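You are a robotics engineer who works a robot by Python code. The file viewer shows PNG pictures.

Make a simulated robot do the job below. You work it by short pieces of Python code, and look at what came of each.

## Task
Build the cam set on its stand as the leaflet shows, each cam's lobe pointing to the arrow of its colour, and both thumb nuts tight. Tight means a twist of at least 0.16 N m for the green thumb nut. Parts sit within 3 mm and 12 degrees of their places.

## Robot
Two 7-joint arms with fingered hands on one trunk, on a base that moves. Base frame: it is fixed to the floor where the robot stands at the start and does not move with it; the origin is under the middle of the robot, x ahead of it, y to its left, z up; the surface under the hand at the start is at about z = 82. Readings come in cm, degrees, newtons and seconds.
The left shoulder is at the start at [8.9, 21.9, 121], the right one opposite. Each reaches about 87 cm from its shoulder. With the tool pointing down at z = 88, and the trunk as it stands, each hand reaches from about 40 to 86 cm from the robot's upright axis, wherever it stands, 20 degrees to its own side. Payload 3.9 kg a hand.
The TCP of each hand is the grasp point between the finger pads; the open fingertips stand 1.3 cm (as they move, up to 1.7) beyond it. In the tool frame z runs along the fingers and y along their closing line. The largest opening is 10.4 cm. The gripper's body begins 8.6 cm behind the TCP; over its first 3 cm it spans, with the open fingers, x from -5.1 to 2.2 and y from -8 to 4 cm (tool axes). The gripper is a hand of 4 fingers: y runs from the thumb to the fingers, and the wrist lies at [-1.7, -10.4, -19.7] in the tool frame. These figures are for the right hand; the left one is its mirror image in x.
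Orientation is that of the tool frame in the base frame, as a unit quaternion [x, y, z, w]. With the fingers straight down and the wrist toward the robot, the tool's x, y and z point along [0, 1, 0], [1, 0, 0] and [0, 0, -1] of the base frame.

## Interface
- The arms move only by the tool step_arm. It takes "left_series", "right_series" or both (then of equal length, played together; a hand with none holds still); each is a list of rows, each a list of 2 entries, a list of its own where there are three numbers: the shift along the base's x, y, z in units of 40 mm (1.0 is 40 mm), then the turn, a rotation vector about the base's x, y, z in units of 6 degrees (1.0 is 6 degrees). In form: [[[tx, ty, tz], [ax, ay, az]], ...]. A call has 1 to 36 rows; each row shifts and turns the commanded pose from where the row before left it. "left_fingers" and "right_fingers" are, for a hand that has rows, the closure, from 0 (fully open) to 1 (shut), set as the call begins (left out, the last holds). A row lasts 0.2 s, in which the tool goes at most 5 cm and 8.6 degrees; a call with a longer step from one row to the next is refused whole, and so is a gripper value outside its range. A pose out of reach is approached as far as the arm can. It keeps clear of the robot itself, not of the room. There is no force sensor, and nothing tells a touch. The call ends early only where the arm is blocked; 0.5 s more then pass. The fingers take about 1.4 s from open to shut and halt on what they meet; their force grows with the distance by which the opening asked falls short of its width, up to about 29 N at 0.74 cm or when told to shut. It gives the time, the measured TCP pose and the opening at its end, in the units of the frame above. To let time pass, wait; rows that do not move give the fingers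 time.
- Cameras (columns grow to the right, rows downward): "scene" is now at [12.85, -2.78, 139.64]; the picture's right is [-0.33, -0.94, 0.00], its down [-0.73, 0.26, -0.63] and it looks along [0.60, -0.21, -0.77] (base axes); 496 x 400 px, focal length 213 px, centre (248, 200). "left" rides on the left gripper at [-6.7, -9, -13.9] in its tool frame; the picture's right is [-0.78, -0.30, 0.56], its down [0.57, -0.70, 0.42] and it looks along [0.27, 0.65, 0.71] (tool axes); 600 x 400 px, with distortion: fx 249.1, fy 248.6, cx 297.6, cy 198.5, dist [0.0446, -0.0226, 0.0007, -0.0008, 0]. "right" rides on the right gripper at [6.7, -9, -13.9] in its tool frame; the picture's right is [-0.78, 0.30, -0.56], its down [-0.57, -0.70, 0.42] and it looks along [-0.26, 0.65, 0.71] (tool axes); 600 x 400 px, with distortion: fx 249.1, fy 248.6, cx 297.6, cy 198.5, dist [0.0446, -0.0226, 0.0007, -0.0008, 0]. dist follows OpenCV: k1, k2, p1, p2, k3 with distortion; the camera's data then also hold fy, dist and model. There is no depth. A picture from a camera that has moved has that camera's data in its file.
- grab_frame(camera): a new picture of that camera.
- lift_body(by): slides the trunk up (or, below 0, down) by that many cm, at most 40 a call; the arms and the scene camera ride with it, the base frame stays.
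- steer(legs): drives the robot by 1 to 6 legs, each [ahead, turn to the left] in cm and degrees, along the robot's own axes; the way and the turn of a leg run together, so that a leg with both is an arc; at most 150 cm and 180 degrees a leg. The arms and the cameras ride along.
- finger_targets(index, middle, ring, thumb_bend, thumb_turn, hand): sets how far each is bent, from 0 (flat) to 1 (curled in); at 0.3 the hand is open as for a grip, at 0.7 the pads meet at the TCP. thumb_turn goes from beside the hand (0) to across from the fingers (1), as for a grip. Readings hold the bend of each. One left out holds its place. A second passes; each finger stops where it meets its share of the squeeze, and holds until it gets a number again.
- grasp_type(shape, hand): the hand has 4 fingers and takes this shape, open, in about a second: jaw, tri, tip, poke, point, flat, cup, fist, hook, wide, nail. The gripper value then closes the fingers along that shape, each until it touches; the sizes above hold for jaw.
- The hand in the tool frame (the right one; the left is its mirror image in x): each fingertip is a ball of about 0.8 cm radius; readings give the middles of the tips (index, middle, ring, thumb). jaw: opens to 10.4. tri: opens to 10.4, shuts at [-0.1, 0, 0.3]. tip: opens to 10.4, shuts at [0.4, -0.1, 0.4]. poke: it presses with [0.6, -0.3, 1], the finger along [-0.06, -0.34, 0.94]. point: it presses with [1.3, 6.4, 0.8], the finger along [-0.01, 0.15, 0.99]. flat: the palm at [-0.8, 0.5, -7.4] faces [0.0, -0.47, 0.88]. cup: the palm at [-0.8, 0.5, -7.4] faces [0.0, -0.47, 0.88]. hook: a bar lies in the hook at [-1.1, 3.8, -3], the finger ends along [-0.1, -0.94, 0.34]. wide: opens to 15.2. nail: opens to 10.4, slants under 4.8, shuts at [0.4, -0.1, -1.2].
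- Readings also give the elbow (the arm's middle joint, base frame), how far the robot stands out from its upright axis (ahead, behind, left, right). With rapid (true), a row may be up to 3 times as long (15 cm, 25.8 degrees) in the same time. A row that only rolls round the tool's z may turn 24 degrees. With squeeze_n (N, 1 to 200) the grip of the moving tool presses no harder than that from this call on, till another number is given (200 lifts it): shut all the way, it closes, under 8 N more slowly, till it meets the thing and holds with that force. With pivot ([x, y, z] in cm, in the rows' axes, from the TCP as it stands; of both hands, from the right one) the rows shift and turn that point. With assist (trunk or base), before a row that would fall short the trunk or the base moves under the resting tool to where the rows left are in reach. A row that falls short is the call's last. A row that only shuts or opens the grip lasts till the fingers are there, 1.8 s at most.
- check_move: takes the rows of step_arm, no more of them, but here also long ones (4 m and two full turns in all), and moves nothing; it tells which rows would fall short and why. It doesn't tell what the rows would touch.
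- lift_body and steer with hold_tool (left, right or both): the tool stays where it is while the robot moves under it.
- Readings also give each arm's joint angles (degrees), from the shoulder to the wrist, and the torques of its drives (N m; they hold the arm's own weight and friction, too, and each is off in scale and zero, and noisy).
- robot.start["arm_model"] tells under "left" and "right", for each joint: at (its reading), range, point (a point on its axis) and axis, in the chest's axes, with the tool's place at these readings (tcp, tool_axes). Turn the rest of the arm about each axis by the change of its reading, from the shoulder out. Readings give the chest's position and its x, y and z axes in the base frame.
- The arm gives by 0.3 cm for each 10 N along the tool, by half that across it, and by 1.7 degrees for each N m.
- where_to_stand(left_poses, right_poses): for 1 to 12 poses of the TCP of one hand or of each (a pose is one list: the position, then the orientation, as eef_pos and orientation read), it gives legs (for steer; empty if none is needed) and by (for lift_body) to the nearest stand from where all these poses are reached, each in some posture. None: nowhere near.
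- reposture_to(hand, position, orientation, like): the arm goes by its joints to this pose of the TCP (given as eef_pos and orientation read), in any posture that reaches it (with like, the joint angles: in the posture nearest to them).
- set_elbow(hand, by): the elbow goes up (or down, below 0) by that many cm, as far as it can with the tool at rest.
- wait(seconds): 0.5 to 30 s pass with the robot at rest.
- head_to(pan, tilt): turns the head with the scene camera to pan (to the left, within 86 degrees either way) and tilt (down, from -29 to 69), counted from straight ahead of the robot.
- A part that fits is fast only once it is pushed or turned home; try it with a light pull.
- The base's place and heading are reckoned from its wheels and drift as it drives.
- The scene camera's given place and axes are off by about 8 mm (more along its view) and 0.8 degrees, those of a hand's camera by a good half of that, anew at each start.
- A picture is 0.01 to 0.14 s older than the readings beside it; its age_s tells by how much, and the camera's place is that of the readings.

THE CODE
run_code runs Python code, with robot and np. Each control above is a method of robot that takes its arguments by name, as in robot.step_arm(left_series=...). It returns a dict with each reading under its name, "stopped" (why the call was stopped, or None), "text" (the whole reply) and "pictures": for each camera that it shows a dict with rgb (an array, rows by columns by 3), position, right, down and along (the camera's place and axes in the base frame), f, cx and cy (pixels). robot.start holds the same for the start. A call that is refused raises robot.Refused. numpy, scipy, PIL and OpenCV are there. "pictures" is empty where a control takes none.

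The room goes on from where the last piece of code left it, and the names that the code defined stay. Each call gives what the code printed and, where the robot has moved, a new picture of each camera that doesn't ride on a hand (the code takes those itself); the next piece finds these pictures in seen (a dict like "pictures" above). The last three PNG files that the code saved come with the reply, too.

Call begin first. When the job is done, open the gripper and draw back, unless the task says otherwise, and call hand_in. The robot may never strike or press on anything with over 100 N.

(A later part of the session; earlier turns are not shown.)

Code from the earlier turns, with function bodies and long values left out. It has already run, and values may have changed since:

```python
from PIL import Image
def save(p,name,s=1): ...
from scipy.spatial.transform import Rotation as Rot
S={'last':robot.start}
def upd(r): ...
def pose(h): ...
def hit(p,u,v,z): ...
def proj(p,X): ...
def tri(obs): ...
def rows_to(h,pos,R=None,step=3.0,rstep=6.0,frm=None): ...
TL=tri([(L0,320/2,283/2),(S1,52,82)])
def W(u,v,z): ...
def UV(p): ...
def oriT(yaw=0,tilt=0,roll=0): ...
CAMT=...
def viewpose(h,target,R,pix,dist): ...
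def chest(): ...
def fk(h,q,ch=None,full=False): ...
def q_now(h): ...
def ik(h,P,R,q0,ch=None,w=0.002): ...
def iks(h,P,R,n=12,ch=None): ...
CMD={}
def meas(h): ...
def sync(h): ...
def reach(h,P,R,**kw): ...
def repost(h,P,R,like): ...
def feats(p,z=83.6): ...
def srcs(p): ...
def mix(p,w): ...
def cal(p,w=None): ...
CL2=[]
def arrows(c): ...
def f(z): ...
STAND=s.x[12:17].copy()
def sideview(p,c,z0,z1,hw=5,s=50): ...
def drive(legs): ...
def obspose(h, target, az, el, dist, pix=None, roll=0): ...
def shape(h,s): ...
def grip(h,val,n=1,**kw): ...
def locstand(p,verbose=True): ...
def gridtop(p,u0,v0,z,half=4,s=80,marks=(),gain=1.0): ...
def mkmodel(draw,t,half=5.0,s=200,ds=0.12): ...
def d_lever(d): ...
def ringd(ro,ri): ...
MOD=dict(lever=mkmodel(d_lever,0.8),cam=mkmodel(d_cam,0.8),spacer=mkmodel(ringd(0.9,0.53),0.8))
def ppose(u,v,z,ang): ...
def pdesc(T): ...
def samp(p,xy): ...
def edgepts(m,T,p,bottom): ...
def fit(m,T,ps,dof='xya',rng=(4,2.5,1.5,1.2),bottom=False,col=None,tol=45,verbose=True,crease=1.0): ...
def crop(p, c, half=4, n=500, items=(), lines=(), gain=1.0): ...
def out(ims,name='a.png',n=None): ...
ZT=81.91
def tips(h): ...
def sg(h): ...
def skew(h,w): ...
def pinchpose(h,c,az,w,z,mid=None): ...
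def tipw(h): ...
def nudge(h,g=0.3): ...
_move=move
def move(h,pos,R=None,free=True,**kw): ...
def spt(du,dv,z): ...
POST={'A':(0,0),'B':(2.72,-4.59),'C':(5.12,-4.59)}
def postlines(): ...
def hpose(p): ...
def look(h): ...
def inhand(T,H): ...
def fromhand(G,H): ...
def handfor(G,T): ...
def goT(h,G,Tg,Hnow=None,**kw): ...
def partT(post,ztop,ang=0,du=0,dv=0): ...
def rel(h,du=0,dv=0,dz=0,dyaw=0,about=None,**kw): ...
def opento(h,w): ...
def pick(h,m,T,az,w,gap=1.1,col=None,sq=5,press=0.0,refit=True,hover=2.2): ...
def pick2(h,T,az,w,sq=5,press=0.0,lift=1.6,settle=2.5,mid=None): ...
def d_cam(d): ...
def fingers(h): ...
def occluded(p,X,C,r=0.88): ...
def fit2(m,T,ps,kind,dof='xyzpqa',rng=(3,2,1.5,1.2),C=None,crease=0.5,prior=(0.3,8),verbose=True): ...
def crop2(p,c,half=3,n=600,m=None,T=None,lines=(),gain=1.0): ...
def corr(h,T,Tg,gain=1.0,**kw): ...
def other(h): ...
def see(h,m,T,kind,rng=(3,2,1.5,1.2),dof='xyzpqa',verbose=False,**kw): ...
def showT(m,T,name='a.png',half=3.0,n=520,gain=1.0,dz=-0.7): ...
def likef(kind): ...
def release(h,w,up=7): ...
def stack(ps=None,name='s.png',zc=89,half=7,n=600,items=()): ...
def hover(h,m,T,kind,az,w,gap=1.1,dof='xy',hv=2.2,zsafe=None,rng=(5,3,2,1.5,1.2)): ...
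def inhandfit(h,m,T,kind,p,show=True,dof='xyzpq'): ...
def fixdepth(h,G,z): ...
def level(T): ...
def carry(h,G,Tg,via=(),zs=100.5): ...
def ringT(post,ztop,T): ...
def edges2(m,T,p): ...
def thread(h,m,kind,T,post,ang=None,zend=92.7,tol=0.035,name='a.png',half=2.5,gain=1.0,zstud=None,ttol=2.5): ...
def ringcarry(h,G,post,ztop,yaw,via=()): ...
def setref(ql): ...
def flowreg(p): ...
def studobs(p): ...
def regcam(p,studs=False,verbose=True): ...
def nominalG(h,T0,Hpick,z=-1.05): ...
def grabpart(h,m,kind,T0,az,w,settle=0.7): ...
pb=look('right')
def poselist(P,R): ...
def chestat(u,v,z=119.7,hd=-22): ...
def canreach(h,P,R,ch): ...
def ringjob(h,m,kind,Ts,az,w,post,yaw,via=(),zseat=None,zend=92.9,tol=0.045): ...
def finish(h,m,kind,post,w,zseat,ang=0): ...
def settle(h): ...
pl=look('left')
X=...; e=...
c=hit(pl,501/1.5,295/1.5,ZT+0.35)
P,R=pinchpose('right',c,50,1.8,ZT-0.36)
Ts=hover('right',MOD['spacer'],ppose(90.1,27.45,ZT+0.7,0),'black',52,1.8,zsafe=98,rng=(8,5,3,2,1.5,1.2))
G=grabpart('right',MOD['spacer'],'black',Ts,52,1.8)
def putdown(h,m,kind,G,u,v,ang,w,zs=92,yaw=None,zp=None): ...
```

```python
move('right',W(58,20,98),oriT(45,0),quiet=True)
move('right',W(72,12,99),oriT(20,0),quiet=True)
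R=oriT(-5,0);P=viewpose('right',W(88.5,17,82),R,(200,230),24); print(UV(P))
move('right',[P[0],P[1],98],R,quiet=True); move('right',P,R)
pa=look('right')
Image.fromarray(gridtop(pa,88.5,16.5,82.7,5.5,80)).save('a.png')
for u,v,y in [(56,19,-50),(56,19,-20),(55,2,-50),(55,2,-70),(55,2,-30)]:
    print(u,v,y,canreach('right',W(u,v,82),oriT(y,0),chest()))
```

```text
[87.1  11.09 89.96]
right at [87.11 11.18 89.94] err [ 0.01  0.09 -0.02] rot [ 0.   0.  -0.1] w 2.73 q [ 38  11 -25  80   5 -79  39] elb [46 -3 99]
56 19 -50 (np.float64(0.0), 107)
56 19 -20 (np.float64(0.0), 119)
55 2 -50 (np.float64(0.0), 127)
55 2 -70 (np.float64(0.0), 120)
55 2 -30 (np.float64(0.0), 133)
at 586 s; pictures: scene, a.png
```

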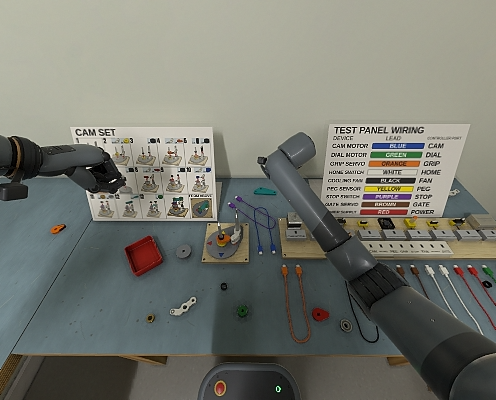

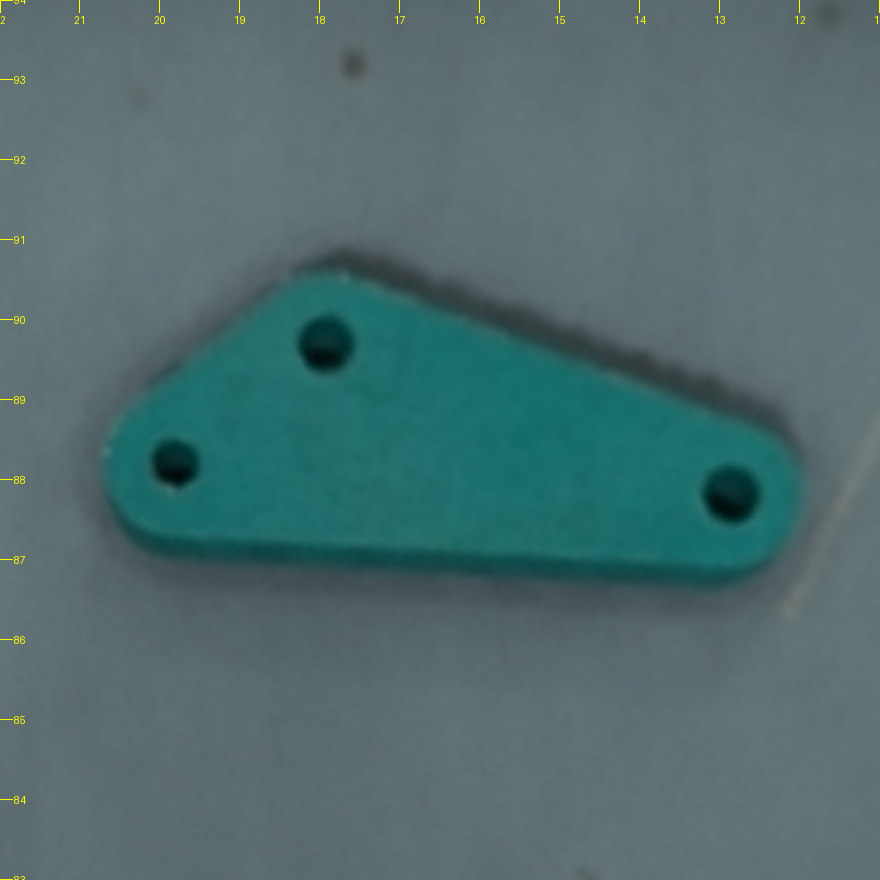

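```python
POST['B']=(2.76,-4.60);POST['C']=(5.16,-4.60)
BC0=np.array([2.29,-2.77]); POST['M']=tuple(BC0)
def d_bridge(d):
    pts=[np.array(POST[k])-BC0 for k in 'ABC']
    d.hull([(*p,0.9) for p in pts])
    for p,r_ in zip(pts,(.34,.34,.28)): d.circ(*p,r_,0)
MOD['bridge']=mkmodel(d_bridge,0.6)
Tb=fit2(MOD['bridge'],ppose(88.55,16.4,82.55,128.7),[pa,pl],'teal','xyza',rng=(5,3,2,1.5,1.2),prior=(1,20))
Tb=fit2(MOD['bridge'],ppose(*pdesc(Tb)[:2],ZT+0.6,pdesc(Tb)[3]),[pa],'teal','xya',prior=(1,20))
azb=pdesc(Tb)[3]-50.4-90; print(azb)
Tb=hover('right',MOD['bridge'],Tb,'teal',azb,2.93,dof='xya',zsafe=90)
out([crop2(pa,Tb[0],5,600,MOD['bridge'],Tb),crop2(look('right'),Tb[0],5,600,MOD['bridge'],Tb)])
```

```text
fit [ 88.48  16.42  82.85 128.63   0.     0.  ] n [283, 291] med 0.12
fit [ 88.64  16.39  82.51 128.79   0.     0.  ] n [281] med 0.27
-11.606203429156835
right at [88.45 15.92 83.84] err [-0.06 -0.01  0.09] rot [-0.1  0.1 -0. ] w 4.09 q [ 49  11 -46  62   7 -76  72] elb [ 49   0 102]
fit [ 88.64  16.32  82.51 128.71   0.     0.  ] n [190] med 0.16
at 591 s; pictures: scene, a.png
```

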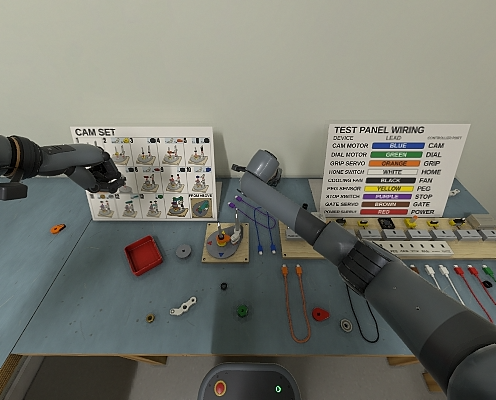

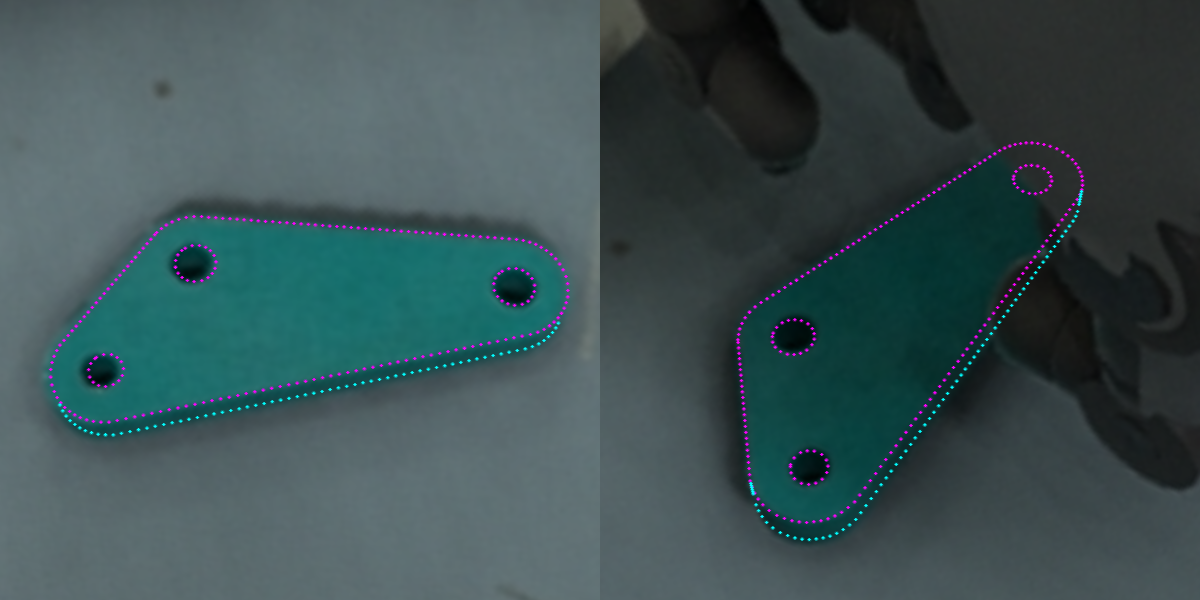

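```python
G=grabpart('right',MOD['bridge'],'teal',Tb,azb,2.93,settle=1.5)
G=(np.r_[G[0][:2],-0.93],G[1])
p=look('right'); p['own']=1; T=fromhand(G,hpose(p))
T=fit2(MOD['bridge'],T,[p],'teal',C=fingers('right'),prior=(0.15,6))
out([crop2(p,T[0],5,600,MOD['bridge'],T,gain=1.6)])
```

```text
right at [88.52 15.9  81.69] err [0.01 0.03 0.14] rot [-0.   0.1 -0.1] w 4.09 q [ 48  10 -47  59   7 -73  74] elb [ 49   0 102]
closed 2.47 (array([ 0.94,  1.82, -1.2 ]), array([ 0.  , -2.21, -1.35]))
lifted 2.44
settled 2.44 (array([ 0.94,  1.82, -1.2 ]), array([ 0.1 , -2.25, -1.27]))
fit [ 88.44  16.68  84.59 129.28  -0.6   -0.57] n [162] med 0.1
at 596 s; pictures: scene, a.png
```

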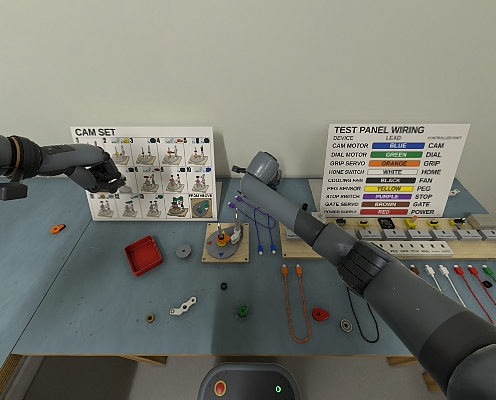

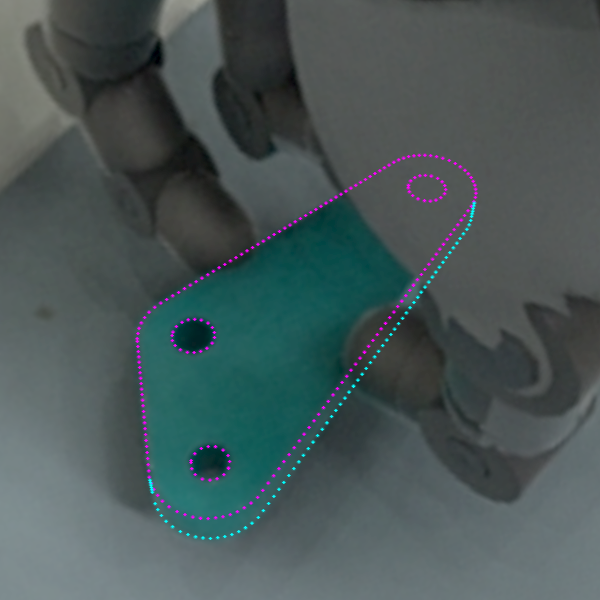

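```python
G=inhand(T,hpose(p)); print(G[0])
move('right',CMD['right'][0]+[0,0,16],None,step=2,quiet=True)
move('right',W(74,10,100),None,step=2,quiet=True)
if reach('right',W(60,6,100),oriT(-40,0)): move('right',W(60,6,100),oriT(-40,0),step=2,rstep=4)
pl=look('left'); p=look('right'); p['own']=1; T=fromhand(G,hpose(p))
print(proj(pl,T[0]))
T=fit2(MOD['bridge'],T,[p],'teal',C=fingers('right'),prior=(0.15,6)); print(inhand(T,hpose(p))[0])
out([crop2(p,T[0],5,500,MOD['bridge'],T,gain=1.3),crop2(pl,T[0],6,500,MOD['bridge'],T,gain=1.3)])
```

```text
[ 0.67 -0.43 -1.44]
right hand would fall short: row 5 (row 5: joint 4, 6 at its end (1 is at the shoulder); short by 2.9 cm and 3.0 degrees; another posture of the arm reaches the last pose; with assist the robot looks for a place from which the rows are in reach)
[[454.77 -14.57]]
fit [ 73.88  10.63 101.27 128.81  -1.83   0.85] n [152] med 0.11
[ 0.63 -0.39 -1.32]
at 600 s; pictures: scene, a.png
```

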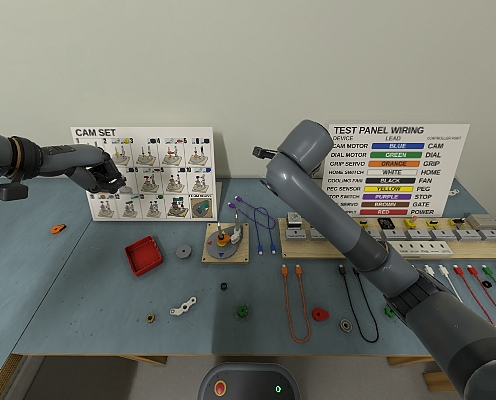

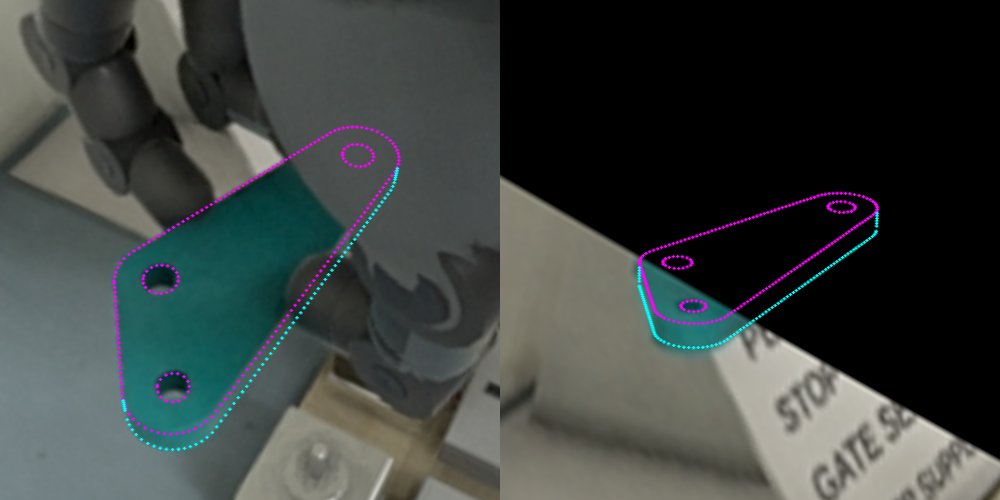

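```python
MOD['bridge']=mkmodel(d_bridge,0.8)
T=fit2(MOD['bridge'],T,[p],'teal',C=fingers('right'),prior=(0.15,6)); G=inhand(T,hpose(p)); print(G[0]); G=fixdepth('right',G,-1.15)
def reachpath(h,pts):
    rows=[];frm=CMD[h]
    for P,R in pts: rows+=rows_to(h,P,R,3,6,frm=frm); frm=(np.array(P,float),R)
    c=robot.check_move(**{h+'_series':rows[:36]}); ok='every row is in reach' in c['text']
    if not ok: print(c['text'].split('\n')[0][:200])
    return ok
for u,v,y in [(55,2,-50),(55,2,-25),(55,19,-25),(55.5,19,-45),(55,2,10)]:
    R=oriT(y,0); print(u,v,y,reachpath('right',[(W(68,16,93),R),(W(u+1,v,88) if v>10 else W(57,8,88),R),(W(u,v,81.7),R)]))
```

```text
fit [ 74.02  10.48 101.02 128.88  -2.18   0.98] n [145] med 0.1
[ 0.54 -0.2  -1.07]
55 2 -50 True
55 2 -25 True
55 19 -25 True
55.5 19 -45 True
55 2 10 True
at 600 s; pictures: scene
```

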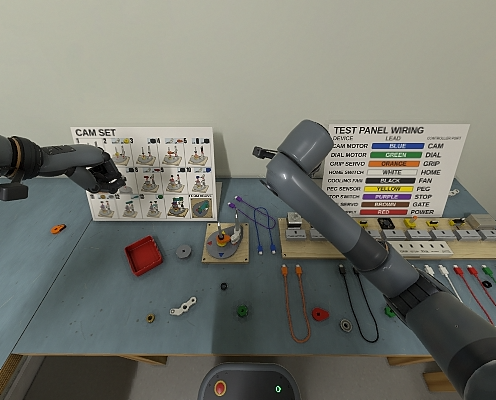

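```python
for y in (-80,-70,-60,-50):
    R=oriT(y,0); pts=[(W(68,14,94),oriT(-50,0)),(W(57,7,88),R),(W(54.5,2,84),R)]
    if reachpath('right',pts+[(W(54.5,2,81.7),R)]): break
print(y)
for P,R_ in pts: move('right',P,R_,step=2,rstep=4)
Tb=putdown('right',MOD['bridge'],'teal',G,54.5,2,pdesc((np.zeros(3),R*G[1]))[3],2.93,zs=84)
```

```text
right hand would fall short: row 10 (row 10: joint 6, 7 at its end (1 is at the shoulder); short by 1.9 cm and 4.0 degrees; another posture of the arm reaches the last pose; with assist the robot look
-70
right at [68.06 13.97 93.88] err [ 0.06 -0.03 -0.12] rot [ 0.1 -0.1  0.1] w 2.44 q [  63   43  -74  122   45 -115  134] elb [ 51 -13 113]
right at [57.    7.07 87.89] err [ 0.    0.07 -0.11] rot [-0.3  0.1  0.3] w 2.42 q [  64   55  -89  139   55 -115  168] elb [ 49 -18 115]
right at [54.52  2.   84.01] err [ 0.02 -0.    0.01] rot [-0.3  0.1  0.3] w 2.42 q [  58   63  -96  142   43 -109  167] elb [ 45 -22 115]
right at [54.01  1.66 82.57] err [-0.01  0.05  0.03] rot [ 0.1  0.1 -0.2] w 2.42 q [  56   65  -98  141   40 -104  167] elb [ 44 -22 115]
fit [54.6   1.95 82.71 82.09  0.    0.  ] n [222] med 0.13
right at [54.3   1.65 85.68] err [ 0.27  0.04 -5.99] rot [0.1 0.  0.4] w 3.93 q [  40   65  -78  144   36 -115  157] elb [ 41 -24 111]
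at 612 s; pictures: scene, a.png
```

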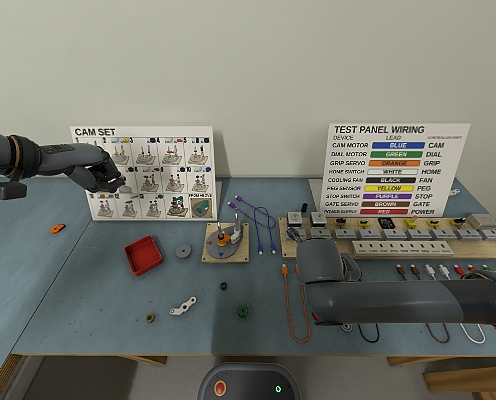

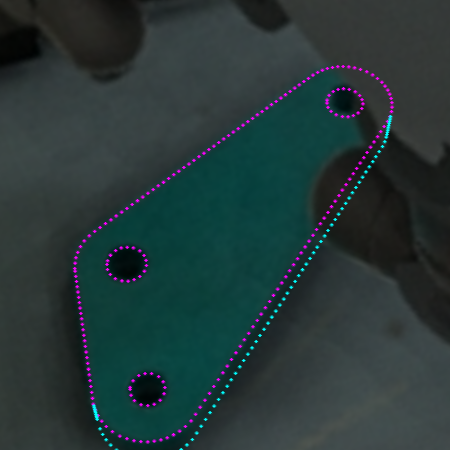

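```python
print(S['last']['text'][:300])
def move(h,pos,R=None,free=True,**kw):
    r=_move(h,pos,R,**kw)
    if 'short' in r['text'].split('time:')[0]:
        print('FELL SHORT',r['text'].split('time:')[0][:200]); sync(h); raise Exception('fell short')
    if r['stopped']: raise Exception('stopped')
    if free: nudge(h,0.3)
    return r
sync('right')
pts=[(W(55,1.5,86.5),oriT(-40,0)),(W(56,0,90),oriT(0,0)),(W(58,-10,96),oriT(10,5)),(W(58,-24,100),oriT(0,5))]
if reachpath('right',pts):
    for P,R_ in pts: move('right',P,R_,step=2,rstep=5)
shape('left','tip'); r=grip('left',0.6); print(r['left_fingertips'])
P=W(79.5,3.2,97)
for q in iks('left',W(70,25,104),oriT(-30,10),6): print(q.round(),UV(fk('left',q,full=True)[2][3]).round())
print(q_now('left'))
```

```text
time: 611.7
left_eef_pos: [79.13, 24.09, 108.02]
left_orientation: [0.943, 0.325, 0.023, 0.065]
left_grip_width: 0.02
left_shape: fist
left_bend: [0.99, 1.0, 1.0, 0.85, 0.84]
left_fingertips: [[-0.8, -0.46, -5.51], [1.03, -0.67, -5.55], [2.99, -0.89, -6.13], [-2.1, 1.58, -1.9]]
left_joint angles: [-
right hand would fall short: row 11, 12, 13, 14, 15, 16, 17, 18, 19, 20, 21 (row 11: the arm would meet the robot's body; short by 0.6 cm and 6.0 degrees; another posture of the arm reaches the last p
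[[-0.92, 2.76, 0.52], [1.14, -0.39, -4.5], [3.02, -0.67, -5.36], [0.03, -2.97, 0.3]]
[ 40.  47. -41. 133.  37. -79.  44.] [ 45.  62. 106.]
[  88.   71.  -79.  118. -113.   47. -131.] [ 46.  64. 128.]
[-33.5  87.9  42.3 137.2  91.7 -52.    9.3]
at 615 s; pictures: scene
```

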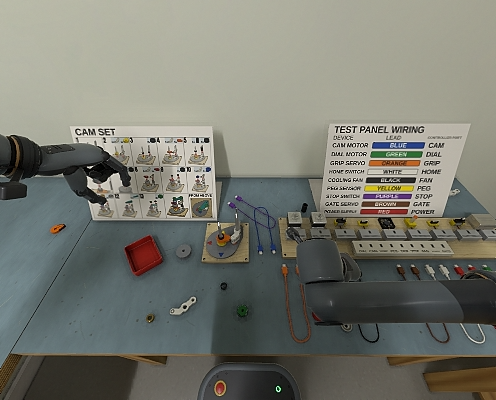

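```python
print(S['last']['text'][-400:])
def move(h,pos,R=None,free=True,**kw):
    r=_move(h,pos,R,**kw)
    if r['stopped']: raise Exception('stopped')
    p,Rn=meas(h)
    if np.linalg.norm(p-CMD[h][0])>0.8 or np.degrees((Rn*CMD[h][1].inv()).magnitude())>3:
        sync(h); raise Exception('fell short')
    if free: nudge(h,0.3)
    return r
for pts in ([(W(56,2,87),oriT(-45,0)),(W(60,2,93),oriT(-30,0)),(W(66,0,98),oriT(-10,5)),(W(64,-26,101),oriT(-10,5))],
            [(W(55,1.5,86.5),oriT(-40,0)),(W(60,2,93),oriT(-30,5)),(W(66,-10,99),oriT(-20,10)),(W(64,-26,101),oriT(-20,10))]):
    if reachpath('right',pts):
        for P,R_ in pts: move('right',P,R_,step=3,rstep=6)
        break
```

```text
3, -1.25, -0.53, -0.03]
right_elbow: [28.7, -37.21, 110.66]
left joints allow a turn about the tool's z of: [190.0, -30.0]
trunk travel left (down, up): [-65.2, 28.8]
robot x, y, heading: [24.85, 13.65, -22.2]
stands out: [50.9, 23.5, 58.0, 52.1]
chest position: [24.7, 13.76, 119.86]
chest axes: [[0.9264, -0.3765, -0.0001], [0.3765, 0.9264, -0.0001], [0.0001, 0.0, 1.0]]
head pan, tilt: [0.1, 48.1]
right at [55.87  1.9  86.98] err [-0.13 -0.1  -0.02] rot [-0.3 -0.1 -0.3] w 3.93 q [  17   60  -61  144    8 -111  117] elb [ 33 -24 105]
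right at [59.9   2.13 93.04] err [-0.1   0.13  0.04] rot [ 0.3 -0.1 -0.2] w 3.93 q [   7   46  -38  144    4 -109   82] elb [ 31 -20  99]
right at [65.91  0.05 97.85] err [-0.09  0.05 -0.15] rot [-0.1  0.  -0.1] w 3.93 q [  9  53 -24 142  18 -93  61] elb [ 32 -22 102]
right at [ 63.88 -26.1  100.84] err [-0.12 -0.1  -0.16] rot [ 0.1 -0.  -0.2] w 3.93 q [-18  54  28 128  50 -76  22] elb [ 20 -25 104]
at 621 s; pictures: scene
```

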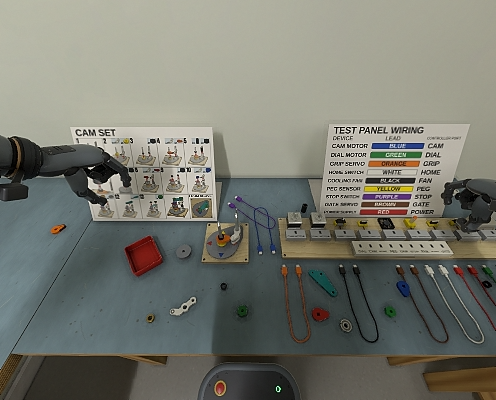

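```python
MOD['long']=mkmodel(ringd(0.88,0.53),3.45,ds=0.08); MOD['long']['near']=True
r=grip('left',0.69); print(r['left_grip_width'],tips('left'))
RL=oriT(-36,0); RL=Rot.from_rotvec(RL.apply([0,1,0])*np.radians(-8))*RL
print('tool z',UV(RL.apply([0,0,1])))
def tipmid(h,R,c):
    a,b=tips(h); return np.array(c)-R.apply((a+b)/2)
cL=W(79.45,3.15,84.5)
pts=[(W(66,32,105),oriT(-33,5)),(W(76,10,101),RL),(tipmid('left',RL,cL+[0,0,9]),RL)]
if reachpath('left',pts+[(tipmid('left',RL,cL),RL)]):
    for P,R_ in pts: move('left',P,R_)
pl=look('left'); pl['own']=1
TL=fit2(MOD['long'],ppose(79.45,3.15,ZT+3.45,0),[pl],'black','xy',(5,3,2,1.5,1.2),C=fingers('left'),prior=(1,20))
out([crop2(pl,TL[0]-[0,0,1],6,600,MOD['long'],TL,gain=1.3)]); save(pl,'left.png',1.5)
```

```text
3.32 (array([-0.9 ,  2.18,  0.44]), array([ 0.03, -2.55,  0.26]))
tool z [-0.08 -0.11 -0.99]
left at [ 66.11  32.03 105.19] err [0.11 0.03 0.19] rot [-0.1  0.1 -0. ] w 3.29 q [-38 137  39 138  66 -25  65] elb [ 35  64 138]
left at [ 69.18  25.14 103.79] err [-6.82 15.14  2.79] rot [ 2.7 -6.   2.5] w 3.29 q [-66 147  68 126  67 -34  64] elb [ 42  61 134]
Traceback (most recent call last):
  File "code89", line 11, in <module>
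    for P,R_ in pts: move('left',P,R_)
                     ~~~~^^^^^^^^^^^^^
  File "code88", line 8, in move
    sync(h); raise Exception('fell short')
             ^^^^^^^^^^^^^^^^^^^^^^^^^^^^^
Exception: fell short
at 625 s; pictures: scene
```

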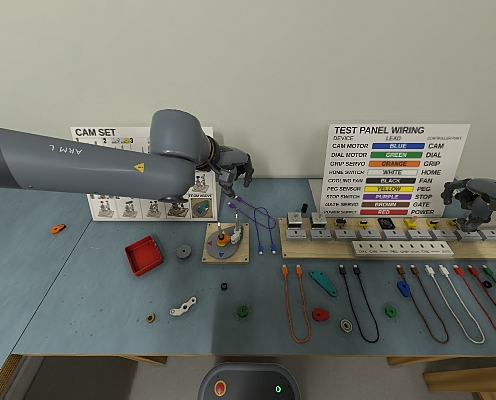

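```python
r=upd(robot.set_elbow(hand='left',by=-25)); print(r['text'][:200],q_now('left'),UV(r['left_elbow']),UV(pose('left')[0]))
```

```text
time: 625.4
left_eef_pos: [73.6, -2.62, 103.78]
left_orientation: [0.955, 0.294, -0.012, 0.035]
left_grip_width: 3.29
left_shape: tip
left_bend: [0.58, 0.93, 0.95, 0.57, 1.0]
left_fingertips: [[-0.94, [-66.3 146.7  68.1 125.6  66.9 -33.5  64.2] [ 42.4   61.1  134.09] [ 69.22  25.14 103.78]
at 625 s; pictures: scene
```

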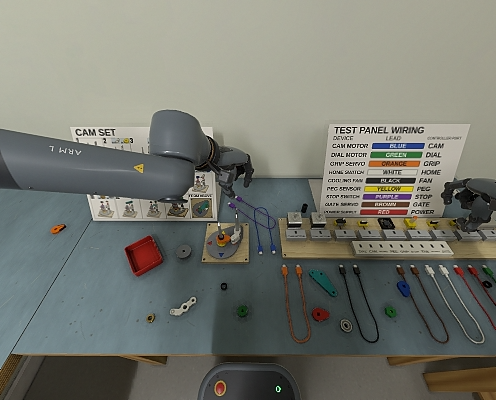

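```python
def swing(h,q1):
    q0=q_now(h); L=np.array([UV(fk(h,q0+(q1-q0)*t)[0]) for t in np.linspace(0,1,11)]); print('swing min',L.min(0),'max',L.max(0))
Pn,Rn=W(68,28,109),oriT(-33,8)
if reach('left',Pn,Rn): move('left',Pn,Rn)
q,e=ik('left',W(69,26,108),oriT(-33,8),np.array([45,45,-42,130,42,-80,44.])); print(q.round(),e); swing('left',q)
```

```text
left at [ 67.95  27.88 109.  ] err [-0.05 -0.12 -0.  ] rot [-0.1  0.1 -0. ] w 3.29 q [-50 138  58 133  70 -32  64] elb [ 37  63 137]
[ 45.  50. -35. 135.  48. -82.  42.] 0.0005576843599742216
swing min [ 67.94  26.   107.68] max [ 72.91  53.09 115.25]
at 627 s; pictures: scene
```

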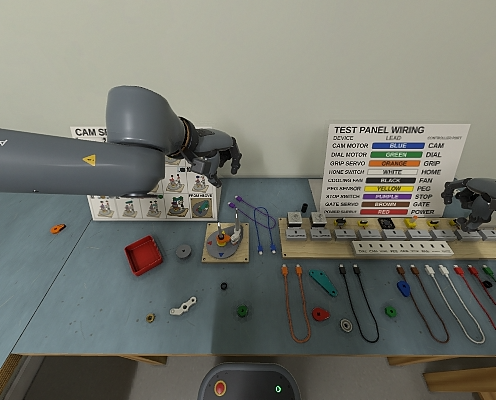

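```python
try:
    repost('left',W(69,26,108),oriT(-33,8),q)
except robot.Refused as ex: print('refused',ex)
print(q_now('left'))
if q_now('left')[1]<100:
    pts=[(W(76,10,101),RL),(tipmid('left',RL,cL+[0,0,9]),RL)]
    if reachpath('left',pts+[(tipmid('left',RL,cL),RL)]):
        for P,R_ in pts: move('left',P,R_)
    pl=look('left'); pl['own']=1
    TL=fit2(MOD['long'],ppose(79.45,3.15,ZT+3.45,0),[pl],'black','xy',(5,3,2,1.5,1.2),C=fingers('left'),prior=(1,20))
    out([crop2(pl,TL[0]-[0,0,1],6,600,MOD['long'],TL,gain=1.3)]); save(pl,'left.png',1.5)
```

```text
None [ 69.03  25.97 107.95] [ 44.5  50.2 -35.5 134.7  48.2 -81.9  42.1]
[ 44.5  50.2 -35.5 134.7  48.2 -81.9  42.1]
left at [ 75.93   9.9  101.03] err [-0.07 -0.1   0.03] rot [ 0.1 -0.3 -0.1] w 3.29 q [ 61  23 -51  97  48 -74  40] elb [ 53  48 109]
left at [79.73  3.37 93.75] err [-0.1  -0.12 -0.01] rot [ 0.1  0.2 -0.1] w 3.29 q [ 64   9 -57  73  45 -62  36] elb [ 53  41 109]
fit [79.45  3.21 85.36  0.    0.    0.  ] n [111] med 0.13
at 634 s; pictures: scene, a.png, left.png
```

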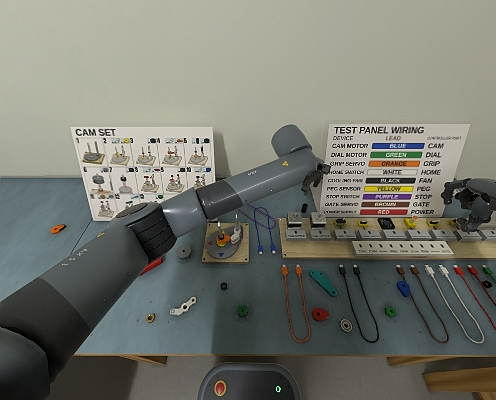

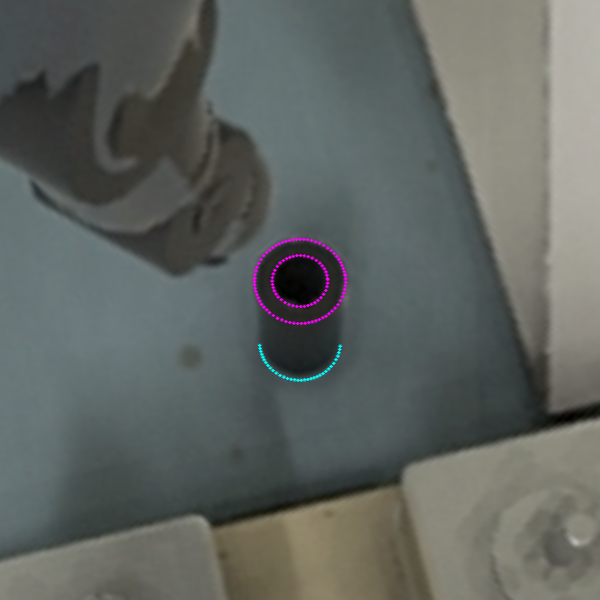

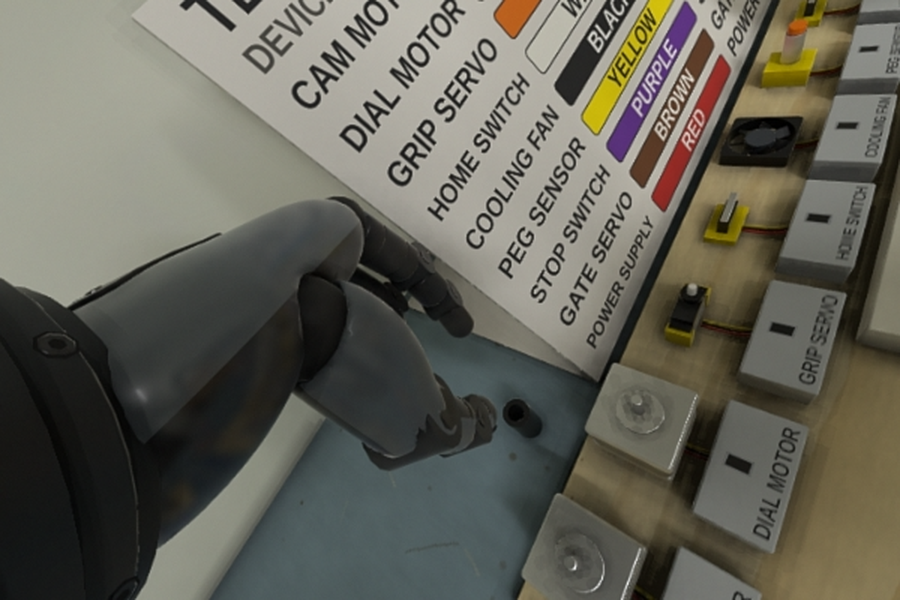

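```python
cL=TL[0]-[0,0,0.8]
move('left',tipmid('left',RL,cL+[0,0,3]),RL,step=1.5)
move('left',tipmid('left',RL,cL),RL,step=0.7)
p0=look('left')
r=grip('left',1.0,squeeze_n=6); print(r['left_grip_width'],tips('left'))
r=upd(robot.wait(seconds=0.7)); print(r['left_grip_width'],tips('left'))
p1=look('left'); G=inhand(TL,hpose(p1))
r=rel('left',dz=2,step=0.7); p2=look('left'); p2['own']=1
T=fit2(MOD['long'],fromhand(G,hpose(p2)),[p2],'black','xyzpq',(4,3,2,1.5,1.2),C=fingers('left'),prior=(0.15,6)); G=inhand(T,hpose(p2))
out([crop2(p0,TL[0]-[0,0,1],3.5,400,gain=1.4),crop2(p1,TL[0]-[0,0,1],3.5,400,gain=1.4),crop2(p2,T[0]-[0,0,1],3.5,400,MOD['long'],T,gain=1.4)])
```

```text
left at [79.89  3.61 87.82] err [ 0.07  0.06 -0.01] rot [ 0.1  0.2 -0. ] w 3.29 q [ 60   7 -60  67  43 -56  35] elb [ 52  40 107]
left at [79.68  3.54 84.82] err [-0.14 -0.01 -0.  ] rot [ 0.1  0.2 -0.2] w 3.29 q [ 59   6 -63  64  42 -52  35] elb [ 51  40 106]
1.43 (array([-0.75,  1.06,  0.45]), array([-0.03, -1.72,  0.16]))
1.3 (array([-0.75,  1.06,  0.45]), array([-0.03, -1.72,  0.16]))
left at [79.73  3.61 86.81] err [-0.04  0.06 -0.01] rot [ 0.   0.2 -0. ] w 1.3 q [ 60   7 -61  67  43 -54  35] elb [ 52  40 106]
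fit [79.41  3.5  87.07 -0.   -2.52  0.98] n [157] med 0.09
at 640 s; pictures: scene, a.png
```

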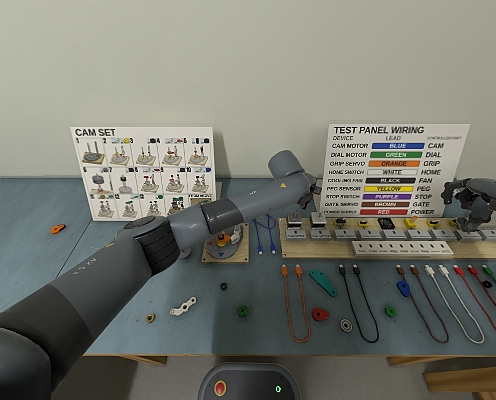

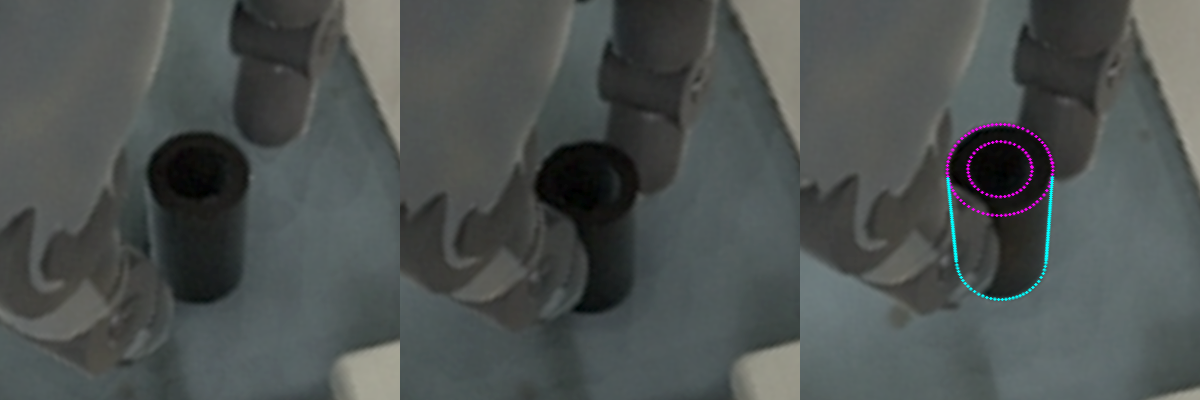

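```python
rel('left',dz=15,step=2,free=True)
move('left',W(74,24,103),None,step=2)
drive([[-15,0]])
print(S['last']['left_grip_width'])
move('right',W(52,-12,102),oriT(5,10))
shape('right','fist')
OBSR=obspose('right',spt(1.5,-2.5,94.5),22,6,25,pix=(135,200)); print(UV(OBSR[0]),OBSR[2],UV(OBSR[0]+OBSR[1].apply(CAMT['right'][0])))
pl=look('left');pr=look('right'); locstand(pl);locstand(pr)
```

```text
left at [ 79.82   3.65 101.93] err [0.04 0.1  0.11] rot [0.  0.2 0. ] w 1.37 q [ 71  12 -52  76  50 -70  37] elb [ 54  41 112]
left at [ 74.02  24.   102.98] err [ 0.02  0.   -0.02] rot [-0.1 -0.1 -0.1] w 1.24 q [ 48  42 -38 116  58 -78  32] elb [ 48  59 108]
drive None [ 3.01 22.07  0.  ] -22.2
1.25
right at [ 51.95 -11.95 101.97] err [-0.05  0.05 -0.03] rot [-0.1 -0.   0.2] w 3.93 q [-10  56  12 139  46 -73  27] elb [  8 -25 104]
[61.12 14.96 98.26] [10.44 61.25] [43.65 18.62 97.11]
stand [65.31 30.33  0.25] n 2 res 0.006
few arrows 1
at 649 s; pictures: scene
```

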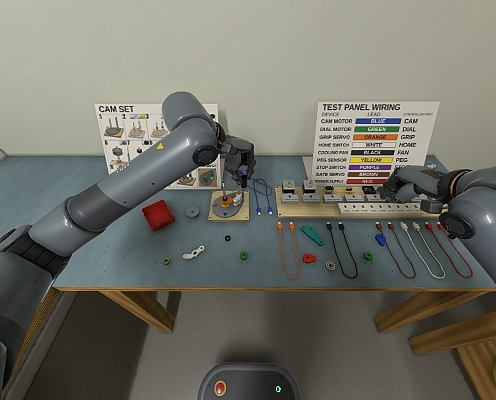

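```python
STAND[[0,1,3]]=[65.31,30.35,0.35]
Rn=Rot.from_euler('z',-20,degrees=True)*CMD['left'][1]
Tg=(spt(*POST['B'],94.95+3.45+1.0),level((0,Rn*G[1]))[1])
Pg,Rg=handfor(G,Tg)
assert reach('left',Pg+[0,0,2],Rg); move('left',Pg+[0,0,2],Rg,step=2,rstep=4); move('left',Pg,Rg,step=1)
PARKR=(OBSR[0]+W(-5,-8,5),OBSR[1])
if reachpath('right',[PARKR,OBSR[:2]]):
    move('right',*PARKR); move('right',*OBSR[:2])
ZTOP={'A':87.8,'B':87.1}
locstand(look('left')); locstand(look('right'))
T=see('left',MOD['long'],fromhand(G,meas('left')),'black',dof='xyzpq',rng=(5,4,3,2,1.5,1.2),verbose=True); showT(MOD['long'],T,half=4,dz=-2.5,gain=1.3,n=600)
```

```text
left at [ 68.45  25.73 101.21] err [-0.02 -0.01  0.09] rot [0.  0.2 0.1] w 1.27 q [ 61  34 -38  81  77 -78  -7] elb [ 38  54 112]
left at [68.48 25.75 99.15] err [0.01 0.01 0.02] rot [-0.  -0.1  0.1] w 1.27 q [ 59  34 -39  81  76 -76  -8] elb [ 37  54 111]
right at [ 56.03   6.95 103.18] err [-0.09 -0.02 -0.08] rot [ 0.2 -0.1  0.1] w 0.02 q [-19  10 -21 129 -37 -12  39] elb [ 3 -5 92]
right at [61.12 14.94 98.36] err [ 0.   -0.02  0.1 ] rot [ 0.3 -0.1  0.1] w 0.02 q [ -5  15 -26 107 -86 -17  95] elb [10 -7 92]
stand [65.31 30.39  0.45] n 3 res 0.016
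few arrows 0
reg left 3 [] [ 0.   -0.02  0.03  0.02  0.02  0.01] res 1.2
reg right 0 [('A', 0.03, 1.4), ('B', 0.21, 1.4), ('B', 0.04, 1.9), ('C', -0.11, 2.0), ('C', -0.21, 1.8)] [-0.02 -0.01 -0.05 -0.02  0.04 -0.02] res 12.3
fit [ 68.05  25.82  99.52 -20.06   0.3   -0.22] n [144, 82] med 0.18
at 656 s; pictures: scene, a.png
```

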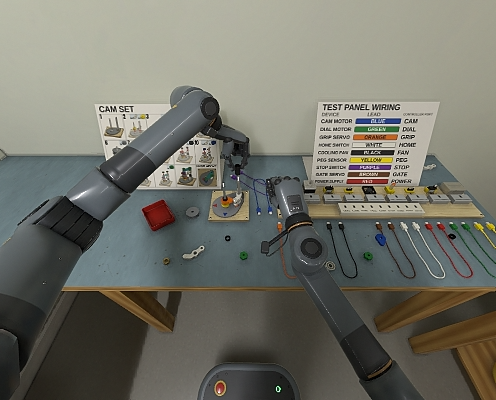

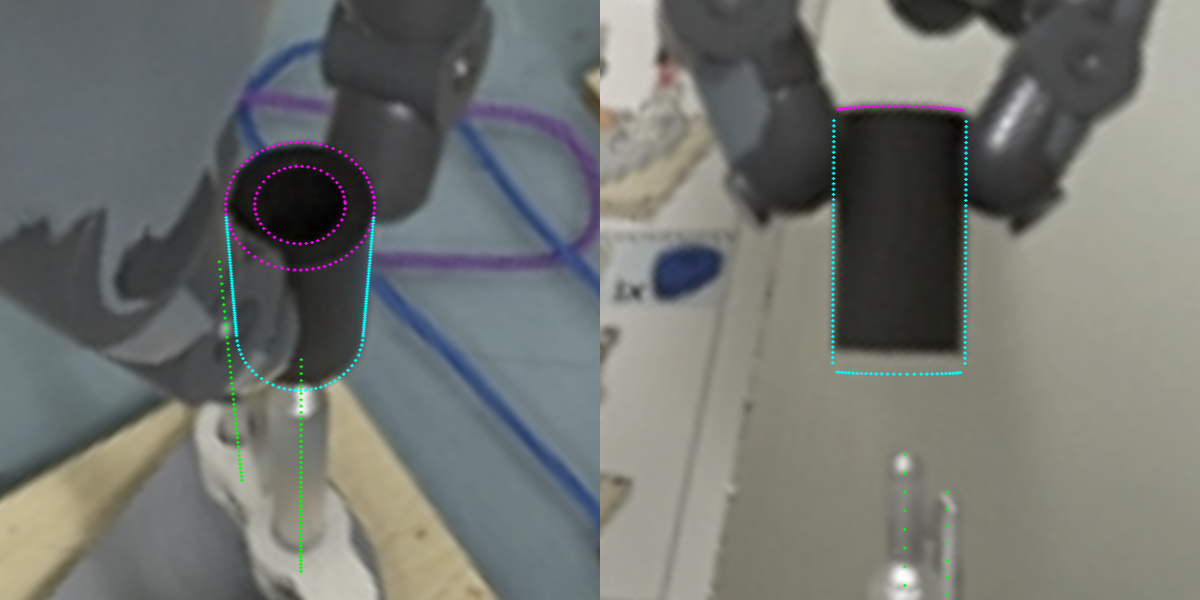

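```python
MOD['long']=mkmodel(ringd(0.87,0.53),3.18,ds=0.08); MOD['long']['near']=True
_studobs=studobs
def studobs(p): return [o for o in _studobs(p) if o[4]>2.2]
STAND[[0,1,3]]=[65.31,30.37,0.4]
T=fit2(MOD['long'],T,S['ps'],'black','xyzpq',C=fingers('left'))
T,ok=thread('left',MOD['long'],'black',T,'B',zend=94.6,tol=0.05,half=3.5,gain=1.3,ttol=1.5)
if ok: finish('left',MOD['long'],'black','B',1.8,90.25)
```

```text
fit [ 68.08  25.79  99.49 -20.07   2.13  -0.79] n [141, 106] med 0.09
fit [ 68.14  25.79  98.32 -20.06   0.35  -0.86] n [131, 106] med 0.1
fit [ 68.13  25.82  96.84 -20.07   0.    -0.  ] n [152, 101] med 0.17
fit [ 68.08  25.77  96.   -20.07  -1.02  -0.37] n [128, 100] med 0.14
ok True w 1.27
opened 2.56
seat fit [68.1  25.79 90.23  0.4   0.    0.  ] n [72, 92] med 0.31
at 665 s; pictures: scene, a.png, s.png
```

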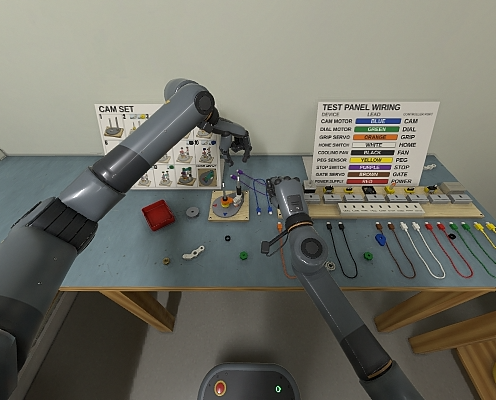

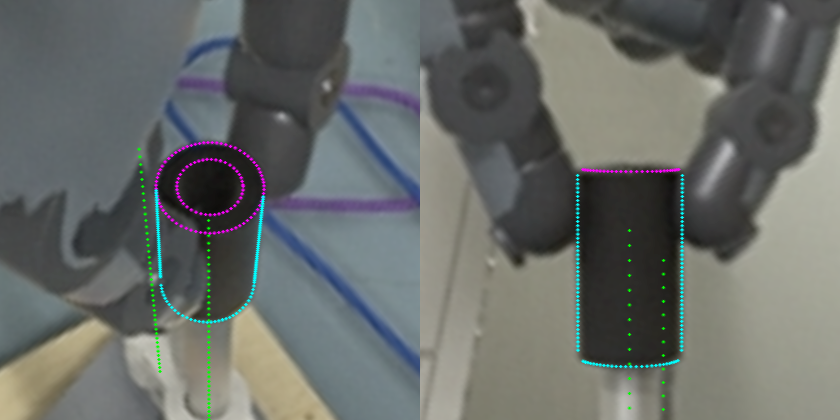

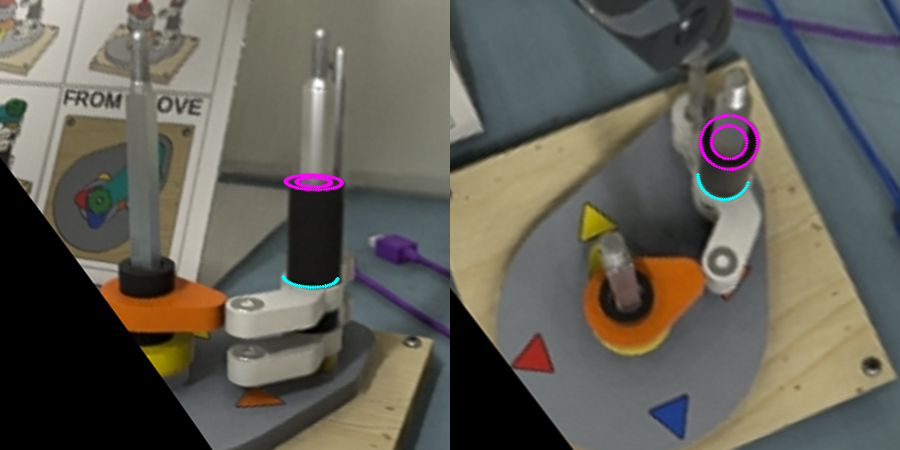

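```python
R=oriT(-15,0);P=viewpose('left',W(62.9,41.6,83.6),R,(420,230),24); print(UV(P))
move('left',W(62,42,103),R,quiet=True)
shape('left','tri'); grip('left',0.45)
move('left',P,R)
pl=look('left'); pr=look('right')
print(S['last']['left_grip_width'],S['last']['left_fingertips'])
out([gridtop(pl,62.9,41.6,83.6,3,100),crop(CL2[5] if 0 else cal(CL2[5]),W(62.9,41.6,82.8),3,600)])
```

```text
[65.01 49.   92.  ]
left at [65.04 49.   91.99] err [ 0.03  0.   -0.01] rot [-0.1  0.1 -0. ] w 5.87 q [ 26  59 -29 107  50 -63  26] elb [ 23  67 108]
5.87 [[-1.0, 3.67, 0.38], [1.14, 3.71, 0.45], [3.01, -0.71, -5.35], [-0.03, -3.71, 0.34]]
at 670 s; pictures: scene, a.png
```

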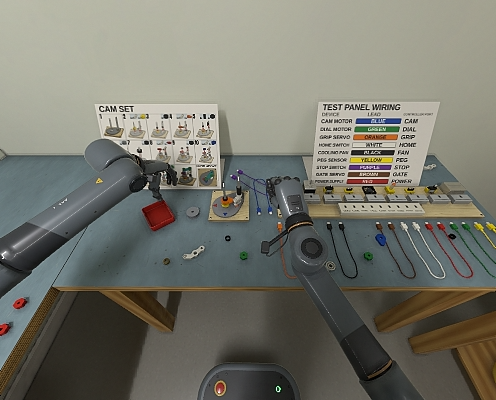

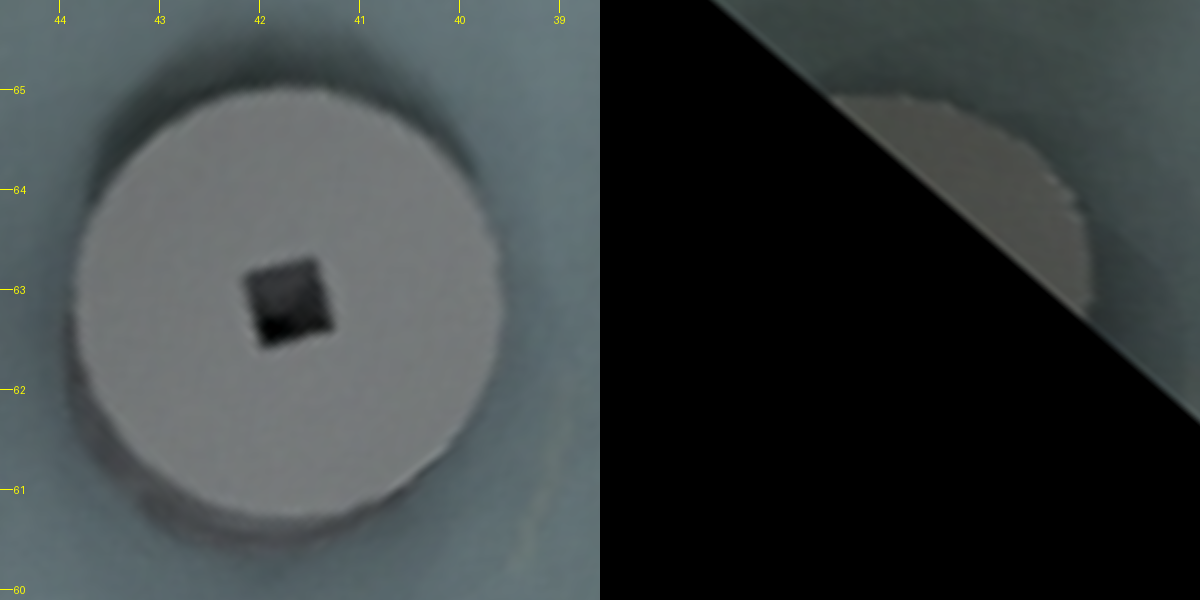

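```python
def d_pul(d): d.circ(0,0,2.14); d.sq(0.77)
MOD['pulley']=mkmodel(d_pul,1.68,ds=0.07)
TP=fit2(MOD['pulley'],ppose(62.87,41.7,ZT+1.68,14),[pl],'grey','xya',prior=(1,20))
R=oriT(0,0); mid=np.array([0.05,-0.12,0])
P=TP[0]-R.apply(mid); P[2]=ZT+1.36
move('left',P+[0,0,5],R,step=2); move('left',P+[0,0,2.5],R,step=1)
p=look('left'); p['own']=1
TP=fit2(MOD['pulley'],TP,[p],'grey','xy',C=fingers('left'),prior=(1,20))
P=TP[0]-R.apply(mid); P[2]=ZT+1.36
move('left',P,R,step=0.5,free=False)
r=grip('left',1.0,squeeze_n=8); r=upd(robot.wait(seconds=0.7)); print(r['left_grip_width'],r['left_fingertips'])
p1=look('left'); G=inhand(TP,hpose(p1))
rel('left',dz=2,step=0.7); p2=look('left'); p2['own']=1
T=fit2(MOD['pulley'],fromhand(G,hpose(p2)),[p2],'grey','xyzpqa',(4,3,2,1.5,1.2),C=fingers('left'),prior=(0.15,4)); print(G[0],inhand(T,hpose(p2))[0])
out([crop2(p,TP[0],3.5,450,MOD['pulley'],TP),crop2(p2,T[0],3.5,450),crop2(p2,T[0],3.5,450,MOD['pulley'],T)])
```

```text
fit [62.88 41.72 83.59 14.12  0.    0.  ] n [338] med 0.1
left at [63.02 41.7  88.25] err [ 0.02  0.03 -0.02] rot [ 0.2  0.1 -0.1] w 5.87 q [ 26  49 -38 111  26 -72  52] elb [ 24  63 103]
left at [63.03 41.67 85.82] err [0.03 0.01 0.05] rot [ 0.1  0.  -0.2] w 5.87 q [ 25  48 -40 108  24 -69  52] elb [ 24  63 102]
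fit [62.93 41.72 83.59 14.12  0.    0.  ] n [213] med 0.08
left at [63.1  41.72 83.31] err [0.05 0.06 0.04] rot [ 0.   0.  -0.2] w 5.87 q [ 24  46 -41 105  22 -66  52] elb [ 23  63 102]
3.29 [[-0.89, 2.37, 0.36], [1.11, 2.13, 0.42], [3.01, -0.58, -6.32], [0.04, -2.66, 0.31]]
left at [63.03 41.75 85.23] err [-0.02  0.08 -0.04] rot [ 0.1  0.  -0.2] w 3.29 q [ 24  47 -40 108  23 -68  52] elb [ 24  63 102]
fit [63.14 41.8  85.28 16.05  2.39 -6.73] n [183] med 0.15
[ 0.02 -0.04 -0.31] [ 0.07  0.1  -0.07]
at 678 s; pictures: scene, a.png
```

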